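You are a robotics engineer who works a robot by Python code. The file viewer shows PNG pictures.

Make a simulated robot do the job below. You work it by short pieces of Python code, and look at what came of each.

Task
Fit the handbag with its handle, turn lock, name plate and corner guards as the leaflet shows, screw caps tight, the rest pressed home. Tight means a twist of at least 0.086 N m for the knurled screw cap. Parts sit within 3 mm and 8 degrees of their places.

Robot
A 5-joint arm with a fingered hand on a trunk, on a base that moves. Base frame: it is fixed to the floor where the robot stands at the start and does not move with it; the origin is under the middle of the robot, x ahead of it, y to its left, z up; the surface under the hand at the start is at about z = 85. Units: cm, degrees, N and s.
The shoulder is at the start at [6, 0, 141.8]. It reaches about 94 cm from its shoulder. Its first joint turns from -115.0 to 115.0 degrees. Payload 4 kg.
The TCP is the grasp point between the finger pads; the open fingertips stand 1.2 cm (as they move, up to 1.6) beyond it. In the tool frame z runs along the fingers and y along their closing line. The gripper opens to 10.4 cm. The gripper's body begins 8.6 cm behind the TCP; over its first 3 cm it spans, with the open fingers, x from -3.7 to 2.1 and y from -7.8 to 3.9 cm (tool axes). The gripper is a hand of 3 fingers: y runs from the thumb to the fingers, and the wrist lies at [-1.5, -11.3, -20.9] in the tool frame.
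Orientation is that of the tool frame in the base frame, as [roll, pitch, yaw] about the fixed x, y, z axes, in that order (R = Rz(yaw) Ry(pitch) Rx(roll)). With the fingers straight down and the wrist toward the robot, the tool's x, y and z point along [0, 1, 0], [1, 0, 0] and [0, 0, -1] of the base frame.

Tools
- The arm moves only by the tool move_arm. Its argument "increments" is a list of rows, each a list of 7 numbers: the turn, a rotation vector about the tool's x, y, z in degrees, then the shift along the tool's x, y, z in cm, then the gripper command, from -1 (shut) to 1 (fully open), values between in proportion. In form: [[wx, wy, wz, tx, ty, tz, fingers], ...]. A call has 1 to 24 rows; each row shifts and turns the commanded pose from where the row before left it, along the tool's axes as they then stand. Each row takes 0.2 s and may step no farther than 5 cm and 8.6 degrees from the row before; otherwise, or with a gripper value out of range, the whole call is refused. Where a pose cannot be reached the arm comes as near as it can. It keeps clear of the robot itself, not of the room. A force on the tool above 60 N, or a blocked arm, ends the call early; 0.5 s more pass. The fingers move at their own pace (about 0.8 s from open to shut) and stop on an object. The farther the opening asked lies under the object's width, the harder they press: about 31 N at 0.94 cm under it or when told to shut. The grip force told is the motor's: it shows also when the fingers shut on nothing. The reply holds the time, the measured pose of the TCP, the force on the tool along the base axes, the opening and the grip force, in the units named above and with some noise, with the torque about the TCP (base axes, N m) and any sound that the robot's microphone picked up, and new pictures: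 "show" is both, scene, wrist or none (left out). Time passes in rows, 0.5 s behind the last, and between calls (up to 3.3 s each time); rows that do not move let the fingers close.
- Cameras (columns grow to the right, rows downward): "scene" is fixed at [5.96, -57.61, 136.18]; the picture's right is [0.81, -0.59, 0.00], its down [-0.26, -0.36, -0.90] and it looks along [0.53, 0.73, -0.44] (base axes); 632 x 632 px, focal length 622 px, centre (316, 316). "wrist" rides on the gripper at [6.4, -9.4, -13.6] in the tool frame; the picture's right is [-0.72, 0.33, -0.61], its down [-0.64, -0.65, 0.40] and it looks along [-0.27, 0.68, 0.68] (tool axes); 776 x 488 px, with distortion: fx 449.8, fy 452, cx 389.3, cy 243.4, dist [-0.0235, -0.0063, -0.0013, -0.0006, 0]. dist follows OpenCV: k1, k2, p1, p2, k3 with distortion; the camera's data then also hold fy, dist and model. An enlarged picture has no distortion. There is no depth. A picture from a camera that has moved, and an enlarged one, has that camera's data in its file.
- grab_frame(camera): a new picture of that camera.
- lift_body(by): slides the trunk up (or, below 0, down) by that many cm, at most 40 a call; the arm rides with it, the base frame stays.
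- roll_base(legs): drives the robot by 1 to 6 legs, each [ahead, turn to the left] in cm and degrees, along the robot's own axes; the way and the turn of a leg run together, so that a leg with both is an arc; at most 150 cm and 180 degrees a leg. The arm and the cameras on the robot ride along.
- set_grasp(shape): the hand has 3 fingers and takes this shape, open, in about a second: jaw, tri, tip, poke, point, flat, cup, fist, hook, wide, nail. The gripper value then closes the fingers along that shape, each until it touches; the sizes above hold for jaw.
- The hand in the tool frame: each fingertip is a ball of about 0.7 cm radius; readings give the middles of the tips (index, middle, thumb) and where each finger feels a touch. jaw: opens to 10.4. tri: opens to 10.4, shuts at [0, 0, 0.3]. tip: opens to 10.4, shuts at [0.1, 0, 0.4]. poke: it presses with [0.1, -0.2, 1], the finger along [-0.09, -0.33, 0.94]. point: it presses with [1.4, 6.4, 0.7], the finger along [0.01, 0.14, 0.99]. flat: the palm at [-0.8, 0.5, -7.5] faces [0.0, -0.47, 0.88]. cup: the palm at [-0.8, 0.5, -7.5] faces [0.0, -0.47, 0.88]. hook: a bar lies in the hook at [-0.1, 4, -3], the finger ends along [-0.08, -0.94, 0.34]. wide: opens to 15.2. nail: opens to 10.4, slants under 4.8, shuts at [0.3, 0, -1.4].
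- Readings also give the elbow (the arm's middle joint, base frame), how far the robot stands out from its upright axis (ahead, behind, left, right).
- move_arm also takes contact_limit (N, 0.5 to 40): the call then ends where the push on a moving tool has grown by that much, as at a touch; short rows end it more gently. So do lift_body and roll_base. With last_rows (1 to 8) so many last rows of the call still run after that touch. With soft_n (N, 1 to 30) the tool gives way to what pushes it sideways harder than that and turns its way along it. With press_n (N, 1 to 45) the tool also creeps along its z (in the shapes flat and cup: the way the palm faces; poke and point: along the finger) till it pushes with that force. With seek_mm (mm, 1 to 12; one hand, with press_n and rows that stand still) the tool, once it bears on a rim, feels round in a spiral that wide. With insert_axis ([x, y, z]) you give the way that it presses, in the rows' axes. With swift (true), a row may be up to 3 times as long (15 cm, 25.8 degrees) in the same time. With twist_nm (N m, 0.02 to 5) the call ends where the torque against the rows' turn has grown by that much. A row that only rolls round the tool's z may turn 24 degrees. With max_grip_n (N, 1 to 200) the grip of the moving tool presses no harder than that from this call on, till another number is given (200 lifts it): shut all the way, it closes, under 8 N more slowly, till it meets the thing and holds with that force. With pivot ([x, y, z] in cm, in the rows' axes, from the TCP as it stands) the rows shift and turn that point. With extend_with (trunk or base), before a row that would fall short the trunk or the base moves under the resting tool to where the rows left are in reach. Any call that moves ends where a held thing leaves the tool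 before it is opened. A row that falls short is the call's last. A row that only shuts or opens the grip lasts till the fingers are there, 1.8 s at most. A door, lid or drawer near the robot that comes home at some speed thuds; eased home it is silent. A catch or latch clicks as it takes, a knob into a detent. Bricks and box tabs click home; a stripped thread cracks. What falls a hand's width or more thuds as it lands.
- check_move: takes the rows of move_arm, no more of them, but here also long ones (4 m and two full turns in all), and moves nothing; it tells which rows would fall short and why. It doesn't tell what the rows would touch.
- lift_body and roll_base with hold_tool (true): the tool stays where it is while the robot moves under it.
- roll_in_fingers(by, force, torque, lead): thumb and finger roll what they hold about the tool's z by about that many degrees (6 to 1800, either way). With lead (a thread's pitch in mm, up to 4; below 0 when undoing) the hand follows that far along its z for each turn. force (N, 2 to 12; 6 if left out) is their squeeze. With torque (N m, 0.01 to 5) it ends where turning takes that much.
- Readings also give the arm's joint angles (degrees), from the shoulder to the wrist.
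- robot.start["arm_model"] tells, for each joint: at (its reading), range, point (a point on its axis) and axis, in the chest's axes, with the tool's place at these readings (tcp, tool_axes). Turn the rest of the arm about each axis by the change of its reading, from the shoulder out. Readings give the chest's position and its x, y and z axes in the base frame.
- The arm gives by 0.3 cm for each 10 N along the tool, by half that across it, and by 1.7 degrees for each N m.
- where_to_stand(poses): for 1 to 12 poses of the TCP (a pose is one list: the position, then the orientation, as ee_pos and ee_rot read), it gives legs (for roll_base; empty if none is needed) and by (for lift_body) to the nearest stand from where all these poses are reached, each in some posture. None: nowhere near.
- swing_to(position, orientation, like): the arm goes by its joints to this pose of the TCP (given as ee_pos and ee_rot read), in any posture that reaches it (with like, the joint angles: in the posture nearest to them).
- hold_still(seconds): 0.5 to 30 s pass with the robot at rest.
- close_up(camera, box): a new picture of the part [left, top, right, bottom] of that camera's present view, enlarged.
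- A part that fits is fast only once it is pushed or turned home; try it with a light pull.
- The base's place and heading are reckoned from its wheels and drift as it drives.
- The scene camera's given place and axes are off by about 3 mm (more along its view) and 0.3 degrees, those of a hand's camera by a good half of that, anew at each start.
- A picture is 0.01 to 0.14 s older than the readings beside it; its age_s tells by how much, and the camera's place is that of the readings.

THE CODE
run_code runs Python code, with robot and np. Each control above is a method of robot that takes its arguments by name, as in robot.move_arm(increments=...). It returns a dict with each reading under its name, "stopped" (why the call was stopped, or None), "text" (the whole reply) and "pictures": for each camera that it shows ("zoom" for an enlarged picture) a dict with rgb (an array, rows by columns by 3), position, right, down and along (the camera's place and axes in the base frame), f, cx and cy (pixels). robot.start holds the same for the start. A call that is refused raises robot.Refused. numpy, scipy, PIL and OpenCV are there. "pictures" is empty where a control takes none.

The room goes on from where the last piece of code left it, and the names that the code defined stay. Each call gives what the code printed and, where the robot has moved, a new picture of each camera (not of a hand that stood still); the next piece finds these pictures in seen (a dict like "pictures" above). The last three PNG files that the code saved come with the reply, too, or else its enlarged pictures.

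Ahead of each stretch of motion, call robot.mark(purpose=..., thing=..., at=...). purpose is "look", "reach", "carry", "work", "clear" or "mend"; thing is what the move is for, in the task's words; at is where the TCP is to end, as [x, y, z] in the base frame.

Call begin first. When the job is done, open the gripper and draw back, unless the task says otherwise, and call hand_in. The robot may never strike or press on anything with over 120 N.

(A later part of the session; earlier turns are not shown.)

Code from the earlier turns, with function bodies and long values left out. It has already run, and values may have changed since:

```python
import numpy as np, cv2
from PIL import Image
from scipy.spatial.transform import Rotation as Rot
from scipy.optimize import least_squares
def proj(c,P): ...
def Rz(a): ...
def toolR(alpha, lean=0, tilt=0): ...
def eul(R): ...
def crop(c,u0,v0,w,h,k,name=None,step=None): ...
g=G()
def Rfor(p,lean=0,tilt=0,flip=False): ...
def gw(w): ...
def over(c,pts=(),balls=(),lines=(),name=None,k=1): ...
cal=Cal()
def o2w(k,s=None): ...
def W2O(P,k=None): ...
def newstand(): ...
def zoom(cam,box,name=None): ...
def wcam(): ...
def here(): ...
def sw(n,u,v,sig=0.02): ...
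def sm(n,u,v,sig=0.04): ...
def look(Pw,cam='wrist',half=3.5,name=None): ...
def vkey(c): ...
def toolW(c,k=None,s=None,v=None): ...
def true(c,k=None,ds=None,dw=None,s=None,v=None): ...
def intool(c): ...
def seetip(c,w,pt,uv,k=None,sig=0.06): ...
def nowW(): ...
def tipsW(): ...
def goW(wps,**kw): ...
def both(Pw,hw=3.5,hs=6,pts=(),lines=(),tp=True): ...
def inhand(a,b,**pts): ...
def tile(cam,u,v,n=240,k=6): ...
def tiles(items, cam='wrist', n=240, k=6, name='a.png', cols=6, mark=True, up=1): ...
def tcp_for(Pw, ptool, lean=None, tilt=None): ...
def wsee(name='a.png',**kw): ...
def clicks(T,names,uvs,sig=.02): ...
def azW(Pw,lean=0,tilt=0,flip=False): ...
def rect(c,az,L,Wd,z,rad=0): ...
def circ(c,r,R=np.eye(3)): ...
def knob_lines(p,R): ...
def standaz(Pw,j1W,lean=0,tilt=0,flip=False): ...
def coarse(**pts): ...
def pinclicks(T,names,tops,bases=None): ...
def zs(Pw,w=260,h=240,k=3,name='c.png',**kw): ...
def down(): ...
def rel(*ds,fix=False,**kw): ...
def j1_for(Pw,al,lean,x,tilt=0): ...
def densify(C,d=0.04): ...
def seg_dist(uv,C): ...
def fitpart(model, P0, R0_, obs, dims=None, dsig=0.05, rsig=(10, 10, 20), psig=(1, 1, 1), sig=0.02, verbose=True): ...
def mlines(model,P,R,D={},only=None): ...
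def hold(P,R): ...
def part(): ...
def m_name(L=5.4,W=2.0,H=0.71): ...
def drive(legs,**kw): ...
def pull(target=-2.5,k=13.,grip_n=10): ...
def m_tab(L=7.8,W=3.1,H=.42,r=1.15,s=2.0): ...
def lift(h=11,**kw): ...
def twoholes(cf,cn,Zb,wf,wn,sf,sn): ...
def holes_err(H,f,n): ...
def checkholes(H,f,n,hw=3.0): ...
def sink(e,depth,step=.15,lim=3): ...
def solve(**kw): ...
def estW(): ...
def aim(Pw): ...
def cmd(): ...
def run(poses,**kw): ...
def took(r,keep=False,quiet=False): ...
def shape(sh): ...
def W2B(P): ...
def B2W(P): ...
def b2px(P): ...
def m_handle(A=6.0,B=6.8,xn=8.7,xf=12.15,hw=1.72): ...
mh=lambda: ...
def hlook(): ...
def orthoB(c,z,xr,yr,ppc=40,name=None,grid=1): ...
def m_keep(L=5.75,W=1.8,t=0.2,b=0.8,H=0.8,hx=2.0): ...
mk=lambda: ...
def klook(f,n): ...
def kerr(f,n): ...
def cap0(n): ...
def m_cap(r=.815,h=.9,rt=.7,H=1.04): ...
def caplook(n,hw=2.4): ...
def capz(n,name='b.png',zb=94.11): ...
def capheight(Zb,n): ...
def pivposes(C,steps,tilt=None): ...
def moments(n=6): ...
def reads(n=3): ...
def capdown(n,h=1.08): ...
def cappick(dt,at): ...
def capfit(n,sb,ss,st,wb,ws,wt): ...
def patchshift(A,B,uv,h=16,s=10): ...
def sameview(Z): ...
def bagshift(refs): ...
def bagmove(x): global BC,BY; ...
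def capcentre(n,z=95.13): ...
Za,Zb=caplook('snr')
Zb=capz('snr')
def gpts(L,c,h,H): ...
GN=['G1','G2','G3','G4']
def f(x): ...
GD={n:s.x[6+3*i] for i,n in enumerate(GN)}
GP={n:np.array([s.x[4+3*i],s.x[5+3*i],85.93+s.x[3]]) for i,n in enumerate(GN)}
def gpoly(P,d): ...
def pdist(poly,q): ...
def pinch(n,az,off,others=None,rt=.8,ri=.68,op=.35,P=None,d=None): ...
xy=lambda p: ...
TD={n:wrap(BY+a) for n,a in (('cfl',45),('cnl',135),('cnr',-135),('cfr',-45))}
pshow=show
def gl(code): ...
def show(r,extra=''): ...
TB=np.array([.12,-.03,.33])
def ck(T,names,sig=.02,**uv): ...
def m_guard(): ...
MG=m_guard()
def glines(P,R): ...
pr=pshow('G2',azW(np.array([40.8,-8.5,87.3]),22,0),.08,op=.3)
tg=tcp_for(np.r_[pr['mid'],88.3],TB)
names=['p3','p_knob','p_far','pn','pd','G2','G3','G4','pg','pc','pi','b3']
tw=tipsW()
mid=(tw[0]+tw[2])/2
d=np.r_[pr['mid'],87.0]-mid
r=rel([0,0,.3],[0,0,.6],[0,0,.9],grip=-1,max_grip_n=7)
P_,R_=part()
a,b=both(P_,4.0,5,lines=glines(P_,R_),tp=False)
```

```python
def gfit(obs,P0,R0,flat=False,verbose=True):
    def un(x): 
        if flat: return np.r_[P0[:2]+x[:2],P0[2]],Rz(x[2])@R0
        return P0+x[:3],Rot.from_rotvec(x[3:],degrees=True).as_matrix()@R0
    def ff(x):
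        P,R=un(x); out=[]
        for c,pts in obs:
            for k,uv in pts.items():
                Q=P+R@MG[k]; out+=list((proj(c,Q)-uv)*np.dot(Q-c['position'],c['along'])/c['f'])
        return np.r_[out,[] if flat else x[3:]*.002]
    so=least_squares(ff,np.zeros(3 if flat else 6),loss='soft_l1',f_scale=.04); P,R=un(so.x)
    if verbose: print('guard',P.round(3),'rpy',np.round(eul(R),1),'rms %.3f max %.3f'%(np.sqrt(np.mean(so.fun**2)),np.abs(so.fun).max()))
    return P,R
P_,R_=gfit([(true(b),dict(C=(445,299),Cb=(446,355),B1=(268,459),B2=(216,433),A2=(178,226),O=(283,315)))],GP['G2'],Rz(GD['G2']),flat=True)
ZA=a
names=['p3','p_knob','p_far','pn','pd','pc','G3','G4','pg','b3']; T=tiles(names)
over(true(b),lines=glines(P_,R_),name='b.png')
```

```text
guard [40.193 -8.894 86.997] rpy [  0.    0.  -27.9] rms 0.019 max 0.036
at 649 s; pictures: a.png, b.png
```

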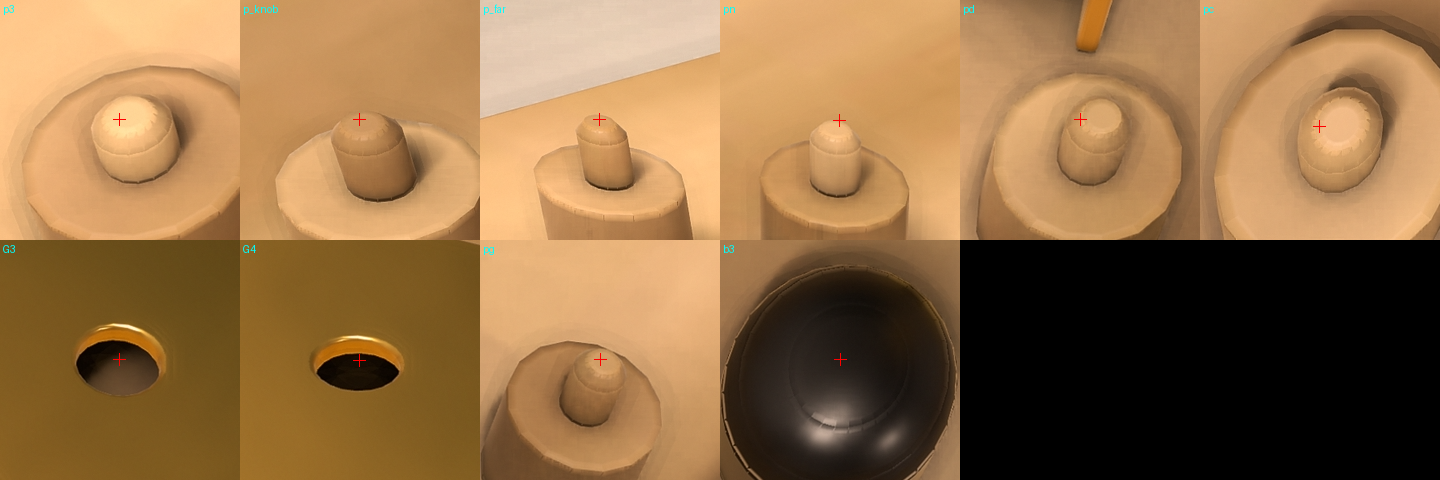

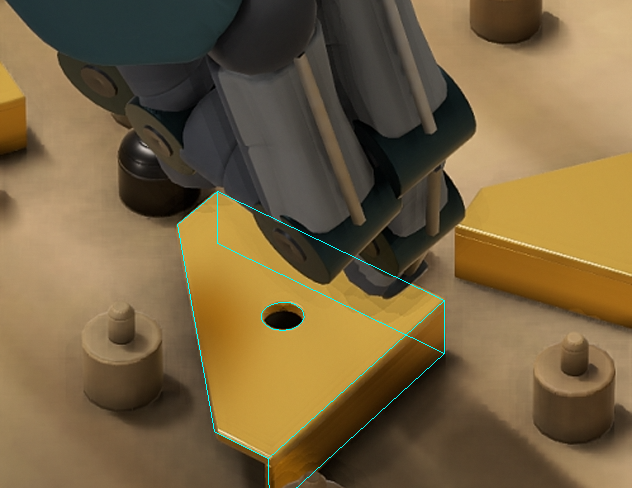

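```python
ck(T,names,p3=(132,114),p_knob=(367,122),p_far=(599,121),pn=(834,129),pd=(1103,116),pc=(1343,126),G3=(120,360),G4=(357,363),pg=(602,365))
solve(only=cal.k); print(nowW()[0])
P2,R2=gfit([(true(ZA),dict(C=(309,181),A1=(227,418),O=(381,302)))],P_,R_,flat=True)
GP['G2']=(P_+[.05,.035,0]+P2)/2; GD['G2']=(eul(R_)[2]*2+eul(R2)[2])/3; cal.L['G2']=GP['G2'].copy(); cal.obs=[o for o in cal.obs if o[1]!='G2']
az=azW(np.array([40.6,-8.3,87.3]),20,0)
for off in (.3,.4,.5,.6): pr=pshow('G2',az,off,op=.3)
```

```text
rms cm 0.042 worst [(('ph', 17, 'W'), [-0.17, 0.03]), (('pd', 17, 'W'), [-0.1, 0.01]), (('pn', 17, 'W'), [0.06, -0.07])]
stand 17 [-0.354 -0.329  0.036] view None
[40.617 -8.536 89.042]
guard [40.262 -8.836 86.997] rpy [  0.    0.  -26.8] rms 0.019 max 0.032
  az -77.2 rho 49.7 off 0.30 idx legB 0.68 th clipA 0.92 ang  6  6 com -0.29 w 4.65 cl 0.82 pg 0.10 b3 [40.694 -8.16 ]
  az -77.2 rho 49.7 off 0.40 idx legB 0.70 th clipA 0.83 ang  6  6 com -0.38 w 4.65 cl 0.75 pg 0.01 b3 [40.789 -8.13 ]
  az -77.2 rho 49.7 off 0.50 idx legB 0.72 th clipA 0.73 ang  6  6 com -0.48 w 4.65 cl 0.69 pg -0.09 b3 [40.885 -8.099]
  az -77.2 rho 49.7 off 0.60 idx legB 0.75 th clipA 0.64 ang  6  6 com -0.58 w 4.65 cl 0.62 pg -0.18 b3 [40.981 -8.069]
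at 649 s; pictures: none, as the robot has not moved
```

```python
pr=pshow('G2',az,.38,op=.25)
TB=np.array([.03,-.13,.35])
u=np.array([np.cos(np.radians(az)),np.sin(np.radians(az))])
g.lean=20
tg=tcp_for(np.r_[pr['mid']+.06*u,88.3],TB); print(tg)
robot.mark(purpose="mend",thing="corner guard",at=[float(v) for v in W2O(tg-[0,0,1.5])])
r=goW([(tg+[0,0,.3],20,0),(tg,20,0)],grip=gw(5.35),step=.3,max_grip_n=7)
tw=tipsW(); print(r['fingertips'],tw)
a,b=both(GP['G2']+[0,0,.3],4.2,5,lines=sum([glines(GP[n],Rz(GD[n])) for n in GN],[]),pts=[np.r_[pr['qi'],88.2],np.r_[pr['qt'],88.4]])
Image.open('a.png').save('c.png')
names=['p3','p_knob','p_far','pn','pd','pc','G3','G4','pg','G2']; T=tiles(names)
```

```text
az -77.2 rho 49.7 off 0.38 idx legB 0.70 th clipA 0.84 ang  6  6 com -0.36 w 4.65 cl 0.80 pg 0.05 b3 [40.77  -8.136]
[40.668 -8.354 88.619]
t 649.8 odo [41.03 -8.15 88.77] W [40.7  -8.45 88.77] azW -77.5 lean 20.2 tilt -0.2 F [-0.4, 0.0, 0.6] M [0.0, 0.03, 0.0] w 5.27 gf 0.0  
    joints allow a turn about the tool's z of: [0.0, 0.0]
[[0.16, 3.38, 0.42], [-0.86, -0.41, -4.68], [0.01, -3.44, 0.29]] [[ 41.676 -11.646  88.323]
 [ 38.196  -8.512  92.737]
 [ 40.026  -5.026  88.362]]
at 650 s; pictures: scene, wrist, b.png, c.png, a.png
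```

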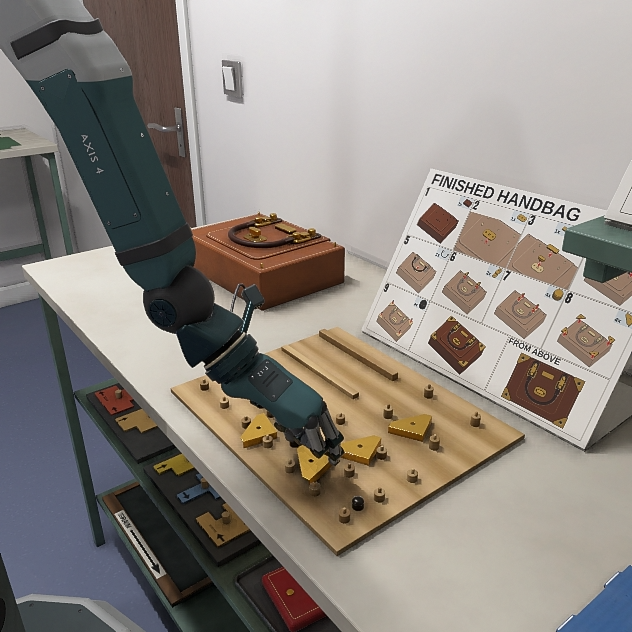

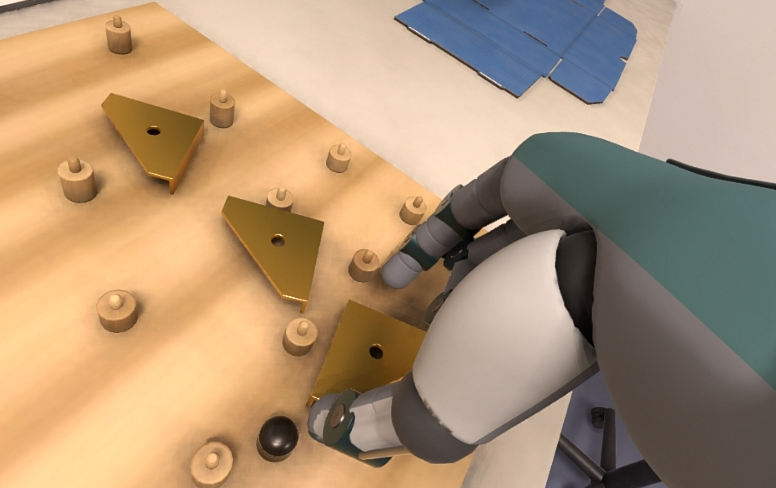

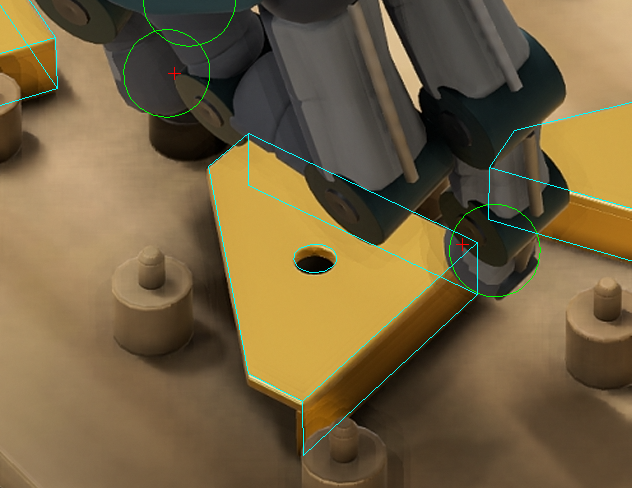

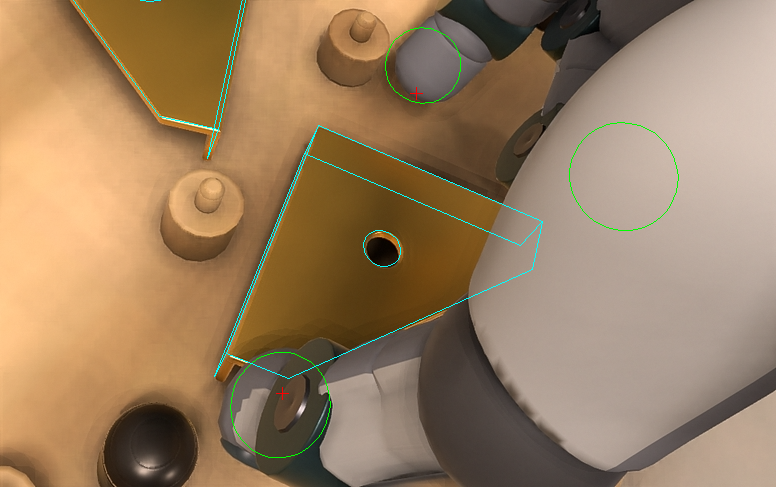

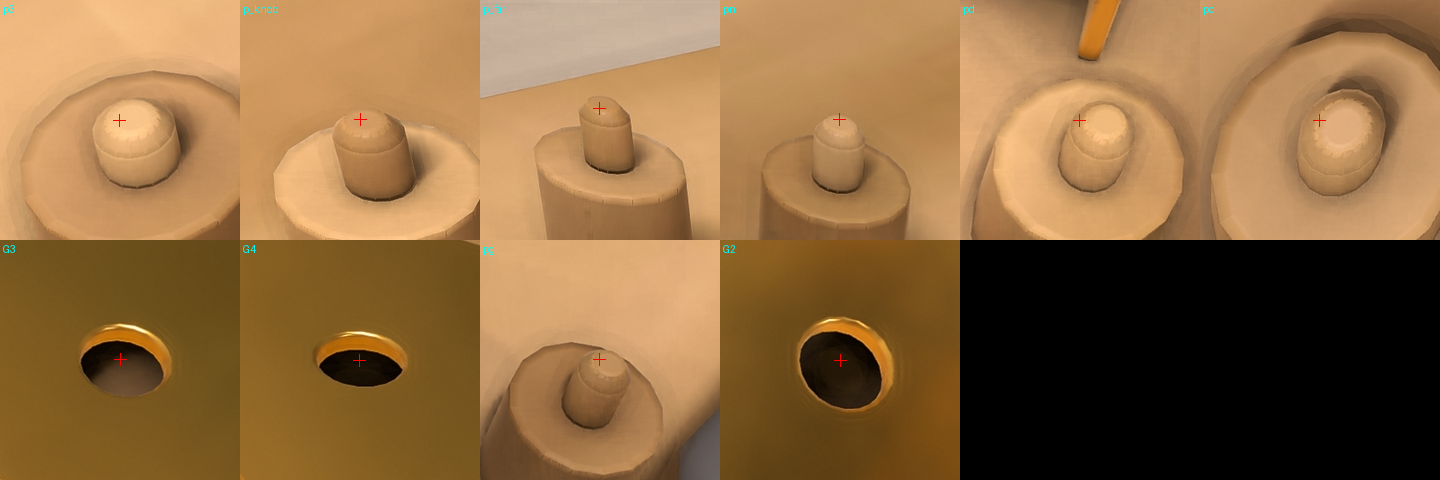

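```python
d=-.1*u
r=rel([d[0],d[1],-.4],[0,0,-.5],[0,0,-.35],[0,0,-.2],[0,0,-.15],[0,0,-.12],[0,0,-.1],contact_limit=1.5)
tw=tipsW(); print(r['fingertips'],tw)
a,b=both(GP['G2']+[0,0,.3],4.2,5,lines=sum([glines(GP[n],Rz(GD[n])) for n in GN],[]),pts=[np.r_[pr['qi'],86.8],np.r_[pr['qt'],86.9]])
```

```text
t 651.8 odo [41.06 -8.18 87.09] W [40.73 -8.48 87.09] azW -77.5 lean 20.2 tilt -0.2 F [-0.1, 0.3, -0.3] M [0.0, -0.02, 0.01] w 5.29 gf 0.0 STOP: stopped in row 7: the force on the tool changed by as much as was asked; the commanded pose now lies on the row's line, as far along as the tool got 
    touch: [-, -, [-0.54, -3.8, 1.2]]
    joints allow a turn about the tool's z of: [0.0, 0.0]
    stopped in row 7: the force on the tool changed by as much as was asked; the commanded pose now lies on the row's line, as far along as the tool got
[[0.16, 3.38, 0.42], [-0.86, -0.41, -4.68], [0.01, -3.44, 0.29]] [[ 41.664 -11.563  86.762]
 [ 38.193  -8.437  91.19 ]
 [ 40.016  -4.942  86.819]]
at 652 s; pictures: scene, wrist, a.png, b.png
```

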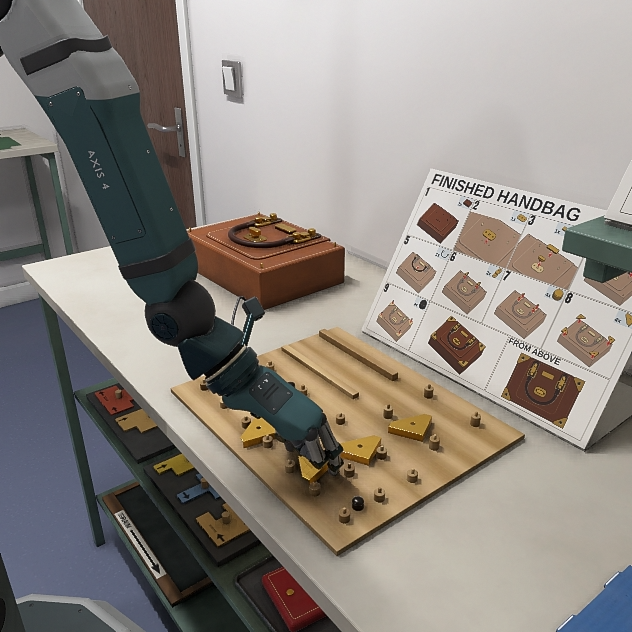

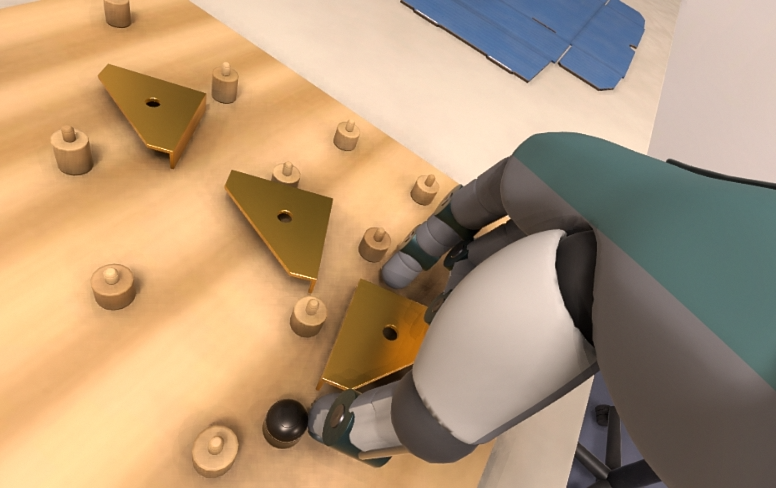

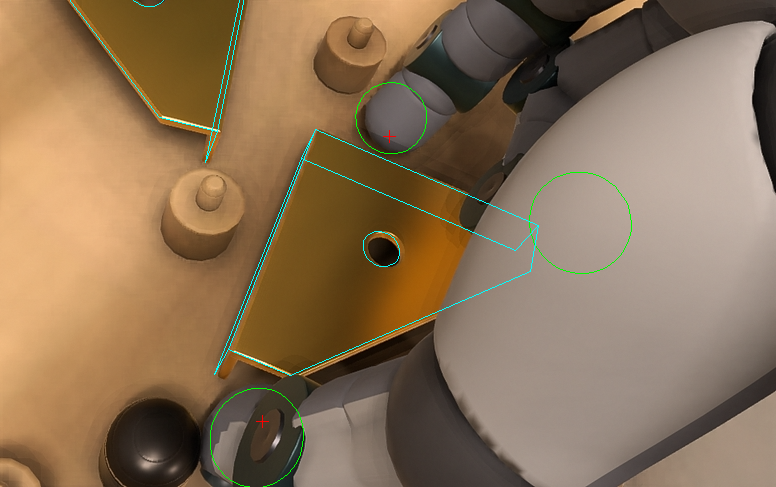

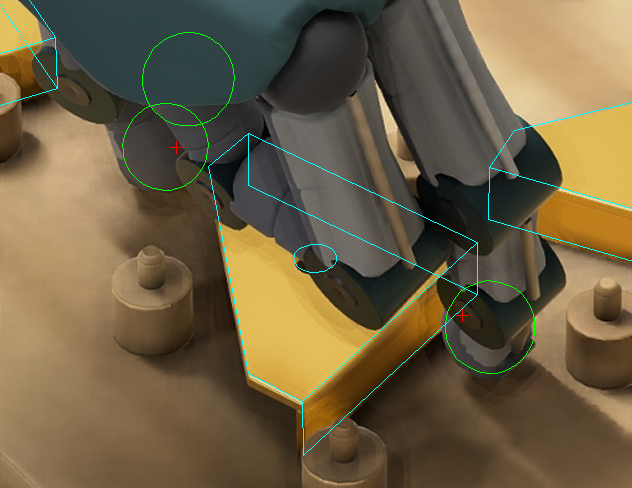

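```python
r=rel([0,0,0],[0,0,0],[0,0,0],[0,0,0],grip=-1,max_grip_n=6)
print(r['fingertips'])
a,b=both(GP['G2']+[0,0,.3],4.2,5,lines=sum([glines(GP[n],Rz(GD[n])) for n in GN],[]),tp=False)
```

```text
t 653.6 odo [41.05 -8.19 87.08] W [40.72 -8.49 87.08] azW -77.5 lean 20.2 tilt -0.2 F [0.5, -0.2, 0.0] M [-0.01, 0.0, -0.01] w 4.32 gf 5.9  
    mean force: [0.0, 0.03, 0.13]
    touch: [[-0.01, 2.35, 0.45], -, [0.03, -2.44, 0.47]]
    joints allow a turn about the tool's z of: [0.0, 0.0]
[[0.07, 2.83, 0.44], [-0.85, -0.38, -5.62], [-0.08, -2.84, 0.3]]
at 654 s; pictures: scene, wrist, a.png, b.png
```

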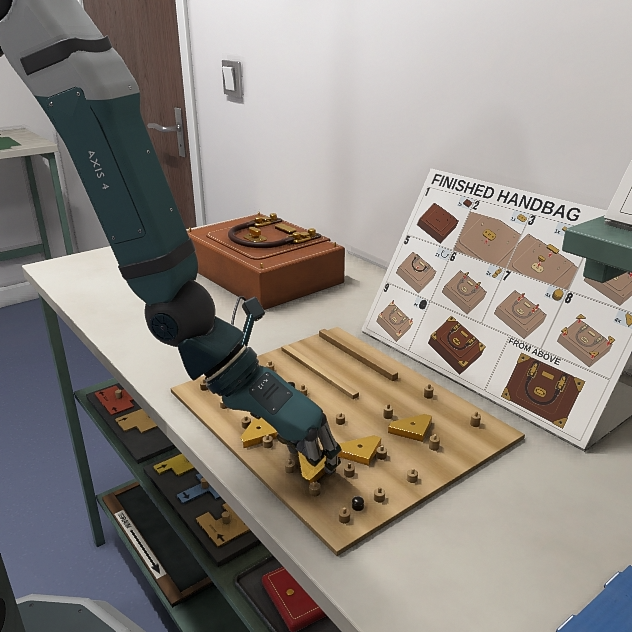

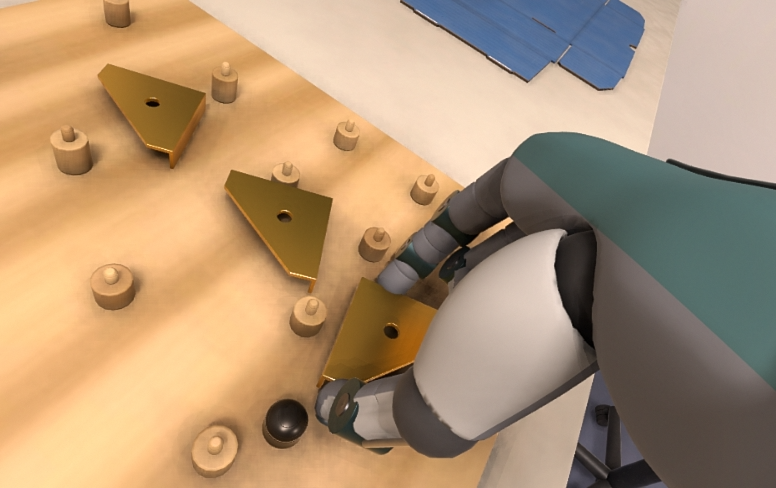

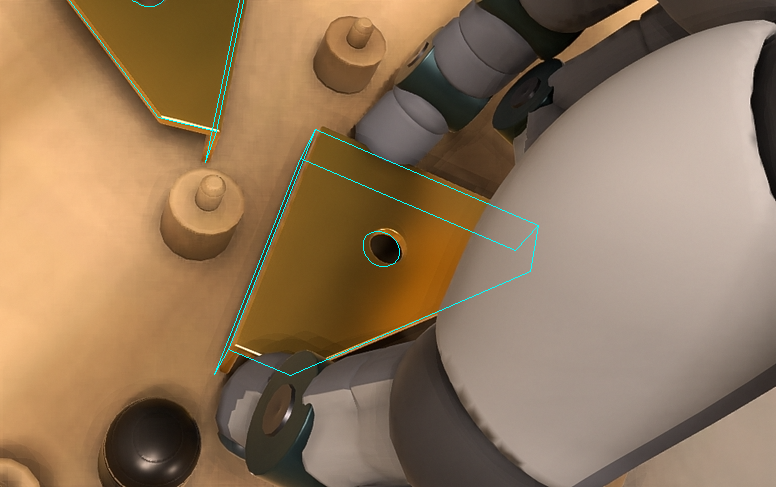

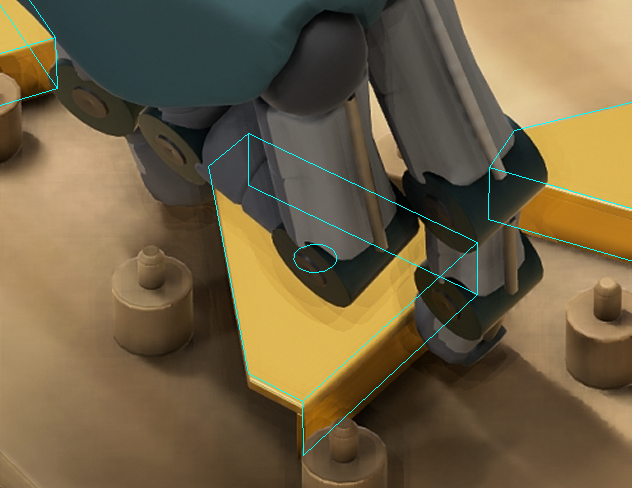

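```python
hold(GP['G2']+[0,0,0],Rz(GD['G2']))
robot.mark(purpose="carry",thing="corner guard",at=[76.3,62.9,95.2])
r=rel([0,0,.25],[0,0,.5],[0,0,.7],[0,0,.5],grip=-1,max_grip_n=6); print(r['fingertips'])
P_,R_=part()
a,b=both(P_,4.0,4.5,lines=glines(P_,R_),tp=False)
```

```text
in hand [-0.499  0.425 -0.083] part rpy now [  0.      0.    -27.505] tool az -77.6
t 654.9 odo [40.97 -8.11 88.98] W [40.64 -8.41 88.98] azW -77.5 lean 20.2 tilt -0.2 F [-1.3, -0.6, -0.4] M [0.0, 0.02, -0.01] w 4.32 gf 5.8  
    touch: [[-0.02, 2.44, 0.37], -, [0.1, -2.25, 0.28]]
    joints allow a turn about the tool's z of: [0.0, 0.0]
[[0.07, 2.83, 0.44], [-0.91, -0.33, -5.74], [-0.08, -2.84, 0.3]]
at 655 s; pictures: scene, wrist, a.png, b.png
```

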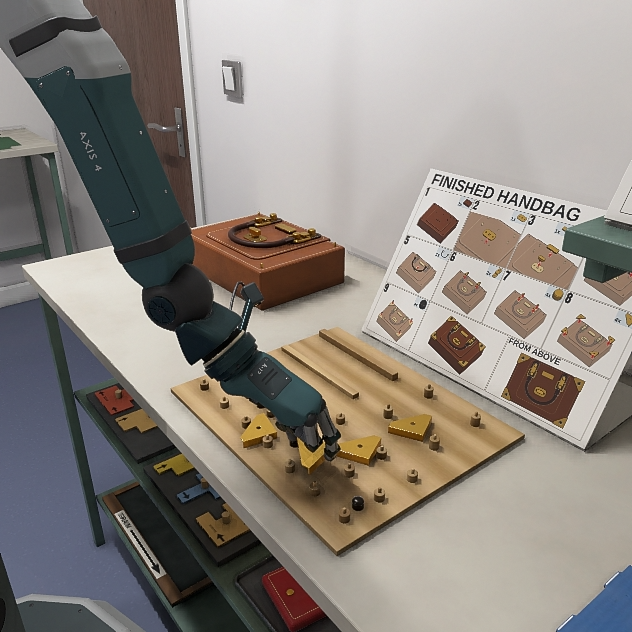

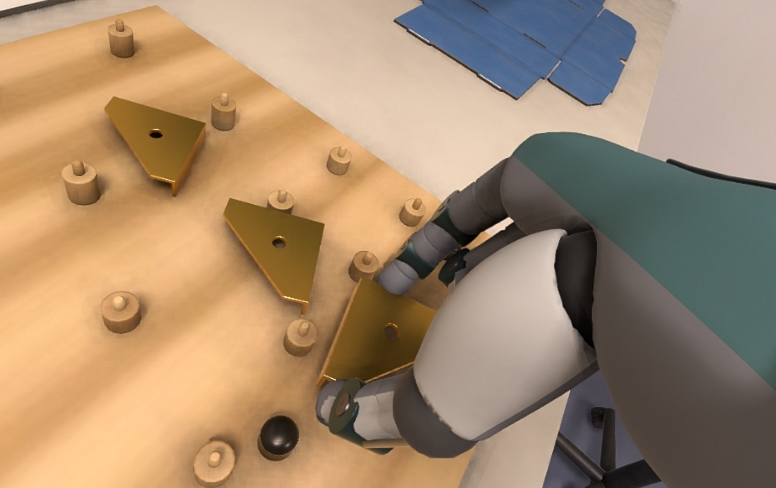

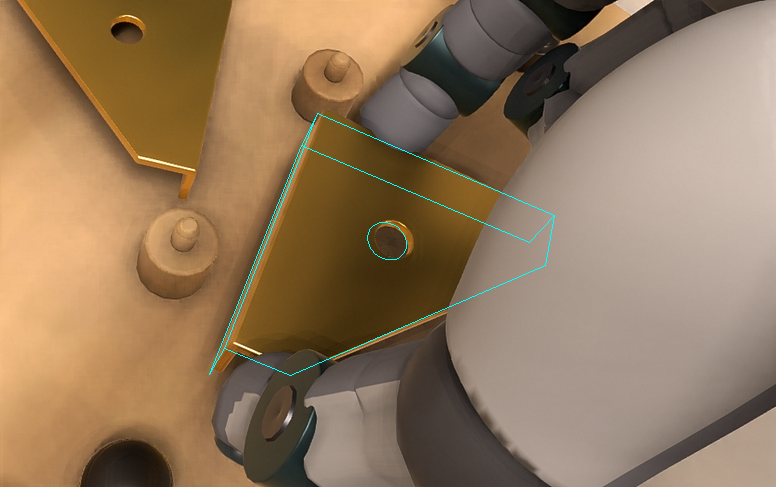

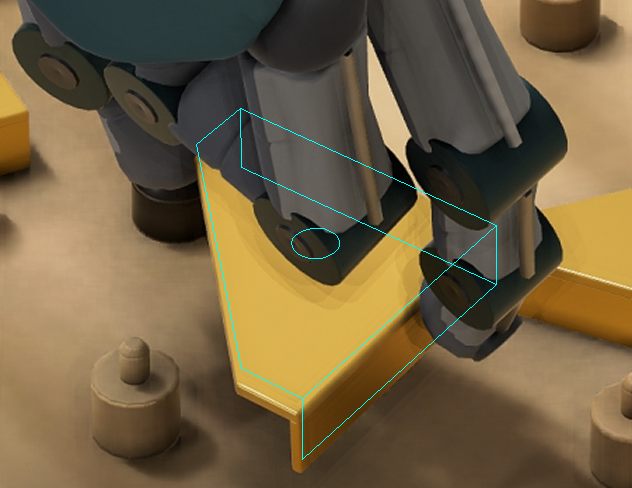

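```python
P_,R_=gfit([(true(b),dict(B1=(299,413),B2=(237,382),B1b=(300,470),A2=(197,146))),(true(a),dict(C=(318,113),A1=(233,342),O=(392,240)))],P_,R_)
hold(P_,R_)
def level(Pw,lean0,tilt0):
    # lean/tilt that level the held part, and the yaw it then has
    def ff(x):
        R=toolR(azW(Pw,x[0],x[1],g.flip),x[0],x[1])@g.Rt; return R[:2,2]
    so=least_squares(ff,[lean0,tilt0]); R=toolR(azW(Pw,*so.x,g.flip),*so.x)@g.Rt; return so.x,eul(R)[2]
print(level(cal.L['cfl_t'],20,0),TD['cfl'])
(le,ti),yw=level(cal.L['cfl_t'],20,0)
assert 13<le<22 and abs(ti)<3
g.lean=float(le); g.tilt=float(ti)
tg=tcp_for(cal.L['cfl_t']+[0,0,1.0],g.Pt); print(tg)
robot.mark(purpose="carry",thing="corner guard",at=[float(v) for v in W2O(tg)])
r=goW([(np.array([41.5,-7,94.]),20,0),(np.array([54,17,99.]),19,0),(np.array([72,54,99.]),g.lean,g.tilt),(tg+[-.4,-1,3],g.lean,g.tilt),(tg,g.lean,g.tilt)],grip=-1,max_grip_n=6,step=3.0)
P_,R_=part()
a,b=both(P_,4.5,4.5,lines=glines(P_,R_),pts=[cal.L['cfl_t'],cal.L['cfl_b']],tp=False)
```

```text
guard [40.207 -8.94  88.907] rpy [  2.3  -0.5 -28. ] rms 0.031 max 0.110
in hand [-0.579  0.48  -0.084] part rpy now [  2.345  -0.469 -27.986] tool az -77.5
(array([18.333, -1.659]), np.float64(45.94123243567115)) 48.329726373901394
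[75.847 62.875 95.134]
t 660.1 odo [69.57 48.49 98.96] W [69.2  48.2  98.96] azW -13.1 lean 18.5 tilt -1.9 F [0.1, -0.4, -0.2] M [0.02, 0.06, 0.04] w 4.25 gf 5.8  
    touch: [[0.02, 2.45, 0.41], -, [-0.03, -2.26, 0.38]]
    joints allow a turn about the tool's z of: [0.0, 0.0]
t 662.1 odo [76.14 63.1  95.  ] W [75.77 62.82 95.  ] azW -3.1 lean 18.5 tilt -1.9 F [-0.9, -0.3, -1.2] M [0.01, -0.01, 0.0] w 4.24 gf 6.0  
    touch: [[0.01, 2.36, 0.43], -, [0.05, -2.28, 0.26]]
    joints allow a turn about the tool's z of: [0.0, 0.0]
at 662 s; pictures: scene, wrist, a.png, b.png
```

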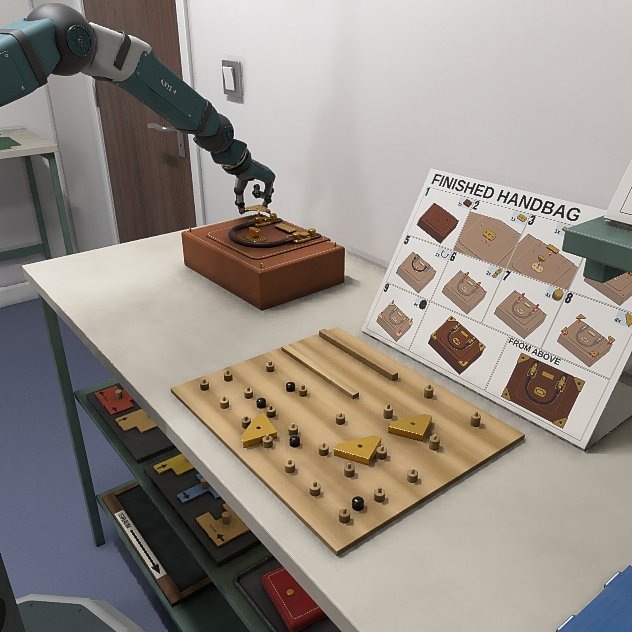

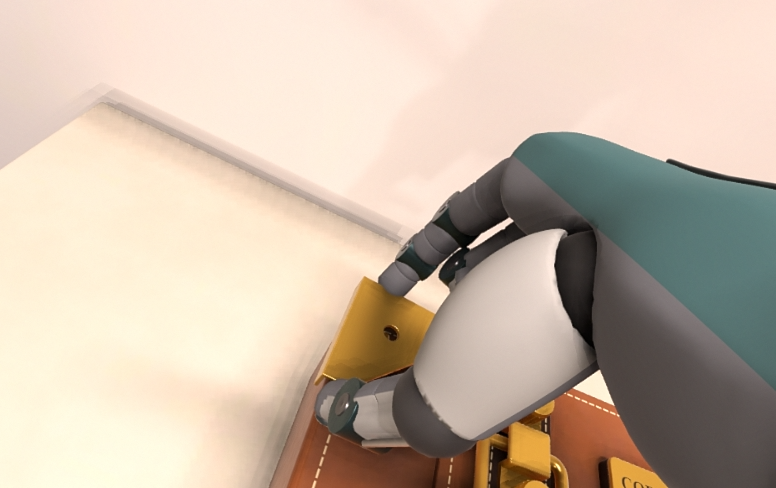

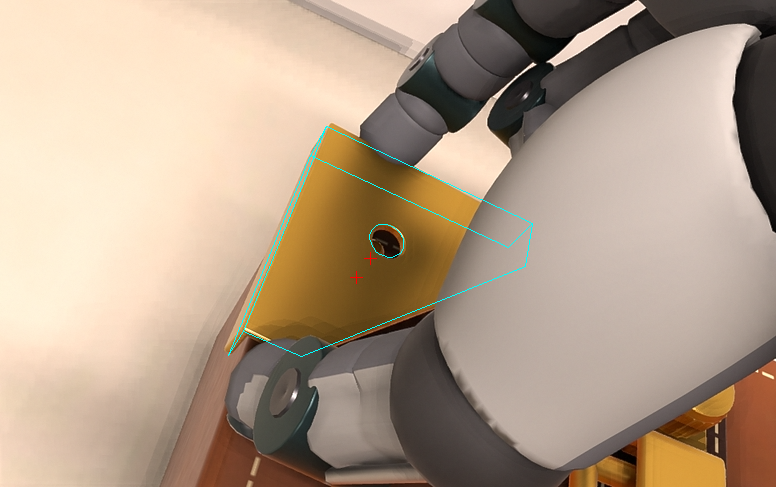

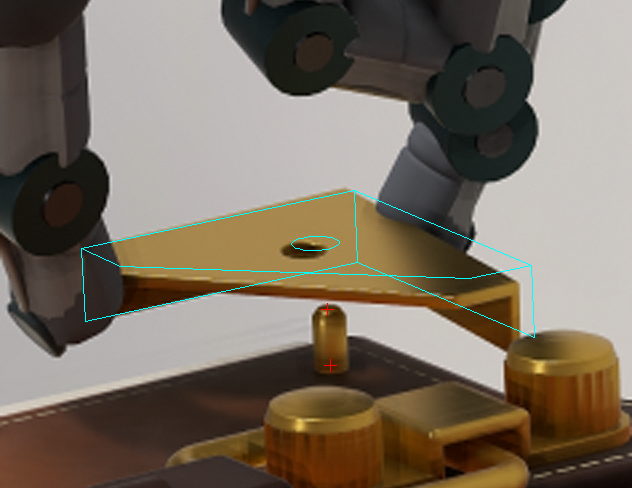

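```python
def glook(n,hw=3.4):
    global Za,Zb
    P_,R_=part(); Za=look(P_+[0,0,0],'wrist',hw); Za=crop(Za,108,0,560,488,2); Zb=look(P_-[0,0,.5],'scene',5.5); Zb=crop(Zb,86,166,460,300,2.6)
    Image.fromarray(np.asarray(Za['rgb']).astype(np.uint8)).save('a.png'); Image.fromarray(np.asarray(Zb['rgb']).astype(np.uint8)).save('b.png')
glook('cfl')
```

```text
at 662 s; pictures: a.png, b.png
```

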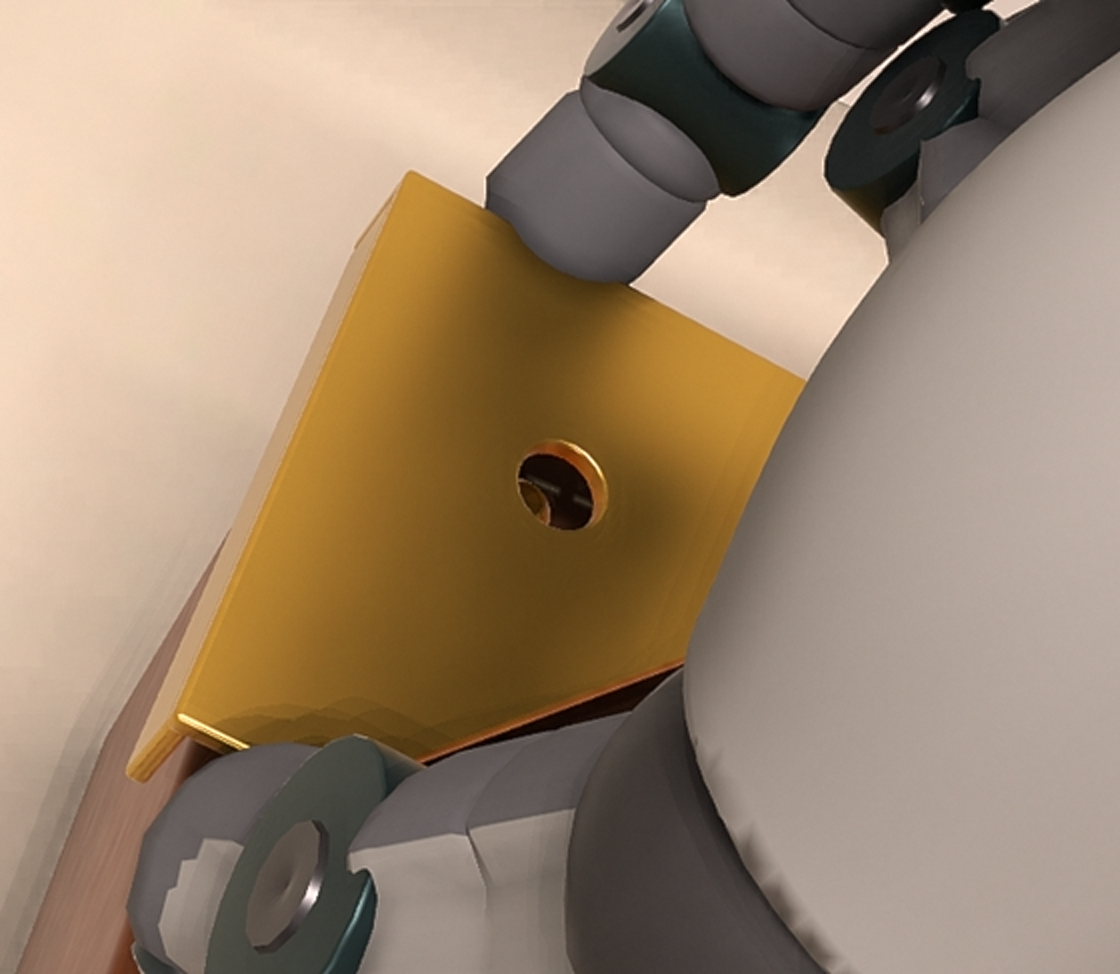

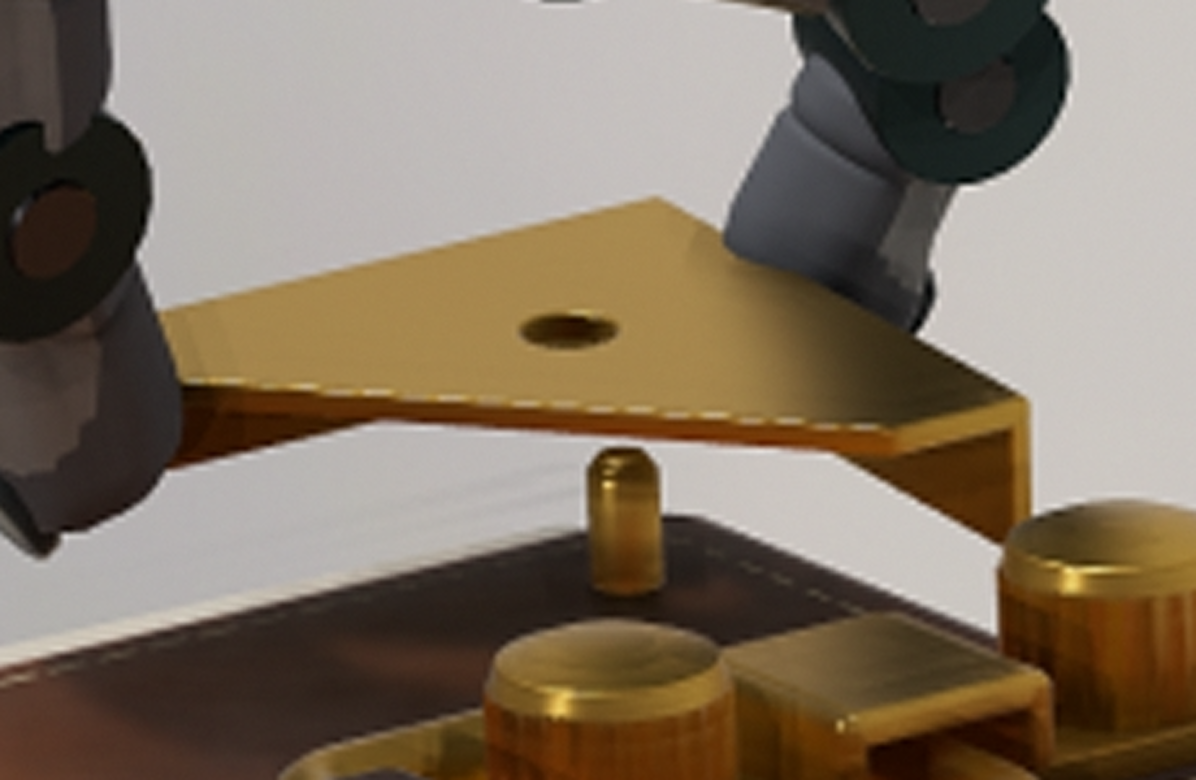

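```python
EDG=dict(eA=('C','A1'),eB=('C','B1'),hyp=('A2','B2'),bA=('Cb','A1b'),bB=('Cb','B1b'),cA=('A1','A2'),cB=('B1','B2'))
def gjoint(n,w,s_,wl={},sl={},psig=.25):
    cw=true(Za); cs=true(Zb); P0,R0_=part(); p0,Rt0=nowW()
    def un(x):
        c=dict(cw); c['position']=cw['position']+x[6:9]; c2=dict(cs); c2['position']=cs['position']+x[9:12]
        return P0+x[:3],Rot.from_rotvec(x[3:6],degrees=True).as_matrix()@R0_,c,c2
    def ff(x,full=False):
        P,R,c,c2=un(x); out=[]
        for cam,pts,lm in ((c,w,wl),(c2,s_,sl)):
            sc=np.dot(P-cam['position'],cam['along'])/cam['f']/.02
            for k,uv in pts.items():
                if k in EDG:
                    a_,b_=[proj(cam,P+R@MG[e]) for e in EDG[k]]; t=(b_-a_)/np.linalg.norm(b_-a_)
                    out+=[(t[0]*(q[1]-a_[1])-t[1]*(q[0]-a_[0]))*sc for q in uv]
                else: out+=list((proj(cam,P+R@MG[k])-uv)*sc)
            for k,uv in lm.items(): out+=list((proj(cam,cal.L[k] if isinstance(k,str) else np.array(k))-uv)*sc*.8)
        if full: return np.array(out)*.02
        return np.r_[out,x[:3]/.5,x[3:6]/8,x[6:9]/psig,x[9:12]/.03,(x[:3]-x[6:9])/.15]
    so=least_squares(ff,np.zeros(12),loss='soft_l1',f_scale=2.); P,R,c,c2=un(so.x); r_=ff(so.x,True)
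    sd=np.sqrt(np.diag(np.linalg.inv(so.jac.T@so.jac)))
    p=p0+so.x[6:9]; g.Pt=Rt0.T@(P-p); g.Rt=Rt0.T@R
    e=cal.L[n+'_t']-P
    print('guard',P.round(3),'rpy',np.round(eul(R),1),'want yaw %.1f'%TD[n],'rms %.3f max %.3f'%(np.sqrt(np.mean(r_**2)),np.abs(r_).max()),'sd',sd[:6].round(2),'hand off',so.x[6:9].round(2),'in hand',g.Pt.round(2)); print(' to pin',e.round(3))
    g.hoff=so.x[6:9]
    over(c,lines=glines(P,R),pts=[cal.L[n+'_t'],cal.L[n+'_b']],name='a.png'); over(c2,lines=glines(P,R),pts=[cal.L[n+'_t'],cal.L[n+'_b']],name='b.png')
    return P,R,e
Pg,Rg,e=gjoint('cfl',dict(C=(411,169),Cb=(354,244),A1=(177,715),A1b=(124,775),O=(563,484),eB=[(805,380),(480,205)],hyp=[(685,657),(420,757)]),
   dict(C=(656,196),B1=(1028,399),B2=(897,429),O=(569,330),eA=[(160,313)],hyp=[(190,379)],bA=[(175,467),(370,421)],bB=[(835,457),(1003,543)]),
   wl=dict(cfl_t=(523,508)),sl=dict(cfl_t=(623,452)))
print(level(cal.L['cfl_t'],18,0))
```

```text
guard [75.948 62.259 94.963] rpy [ 1.8 -2.9 45.5] want yaw 48.3 rms 0.021 max 0.059 sd [0.03 0.03 0.03 0.28 0.3  0.2 ] hand off [-0.14 -0.03 -0.19] in hand [-0.54  0.41 -0.18]
 to pin [ 0.351  0.015 -0.918]
(array([15.177, -1.249]), np.float64(48.380474778018176))
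at 662 s; pictures: a.png, b.png
```

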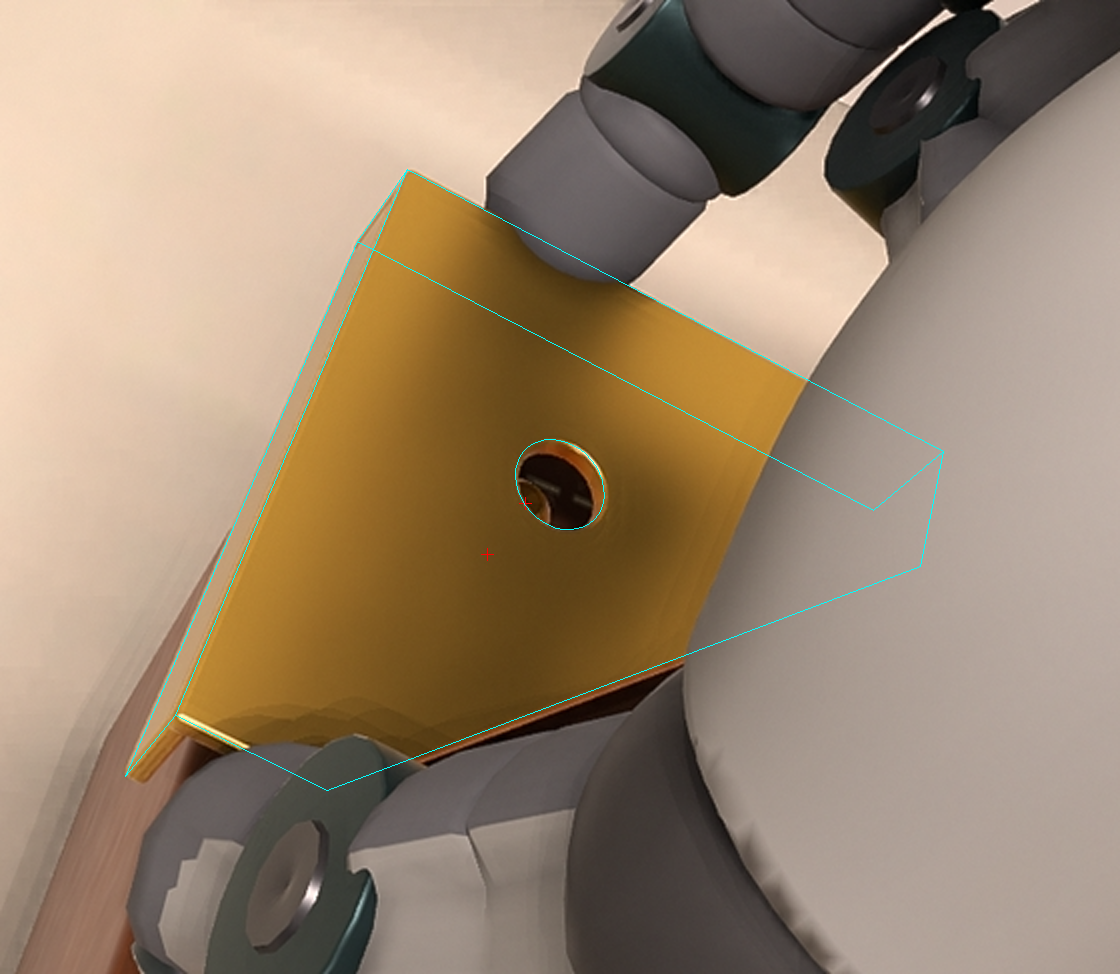

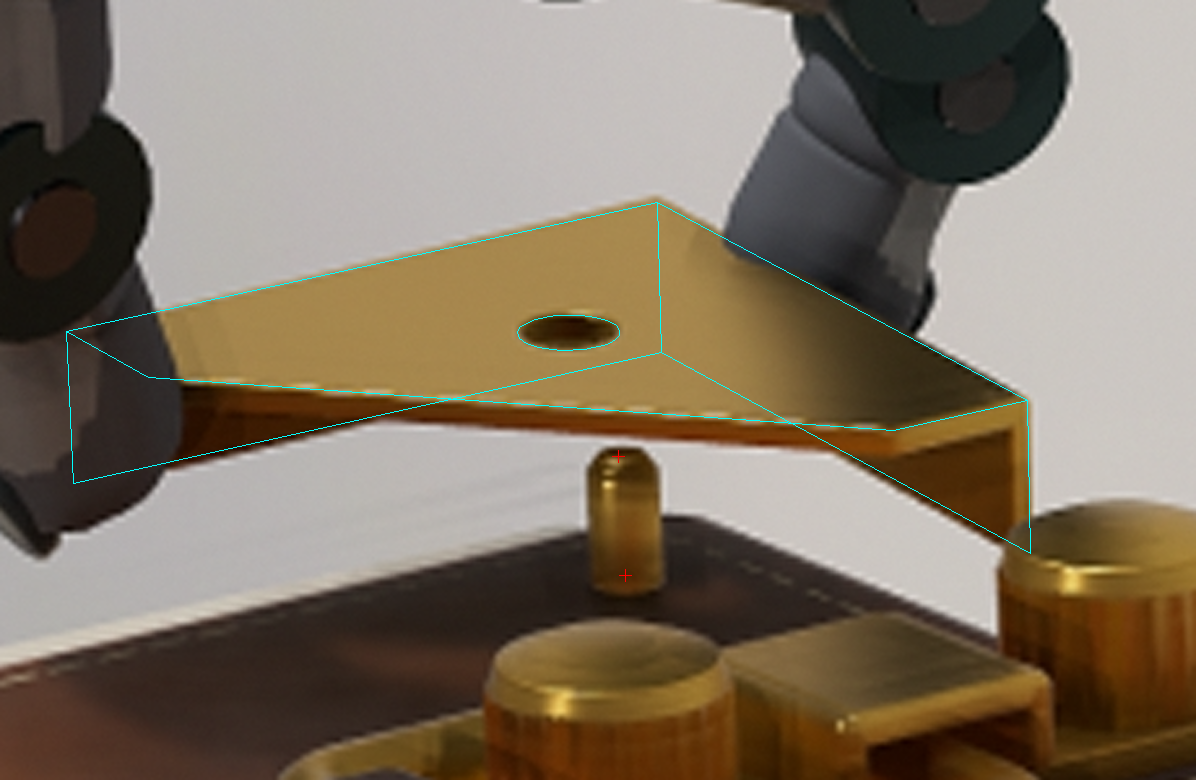

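```python
def gto(target,lean,tilt,n=3,**kw):
    p0,_=nowW(); p0=p0+g.hoff; g.hoff=np.zeros(3)
    l0,t0=g.lean,g.tilt; g.lean,g.tilt=float(lean),float(tilt)
    tg=tcp_for(target,g.Pt); A,_=o2w(cal.k); pc=cmd()[0]; d=A.T@(tg-p0)
    fr=np.linspace(0,1,n+1)[1:]; poses=[]
    for t in fr:
        txy=min(1,t*1.5); q=pc+d*[txy,txy,t]; poses.append((q,Rfor(q,l0+(lean-l0)*txy,t0+(tilt-t0)*txy,g.flip)))
    return run(poses+[poses[-1]],grip=-1,max_grip_n=6,**kw)
r=gto(cal.L['cfl_t']+[0,0,.47],15.2,3.0)
glook('cfl')
```

```text
t 663.2 odo [76.49 63.26 94.83] W [76.12 62.98 94.83] azW -1.4 lean 15.3 tilt 2.6 F [0.3, -0.1, 0.3] M [0.0, 0.01, 0.0] w 4.23 gf 5.4  
    touch: [[0.04, 2.44, 0.4], -, [0.01, -2.28, 0.23]]
    joints allow a turn about the tool's z of: [0.0, 0.0]
at 663 s; pictures: scene, wrist, a.png, b.png
```

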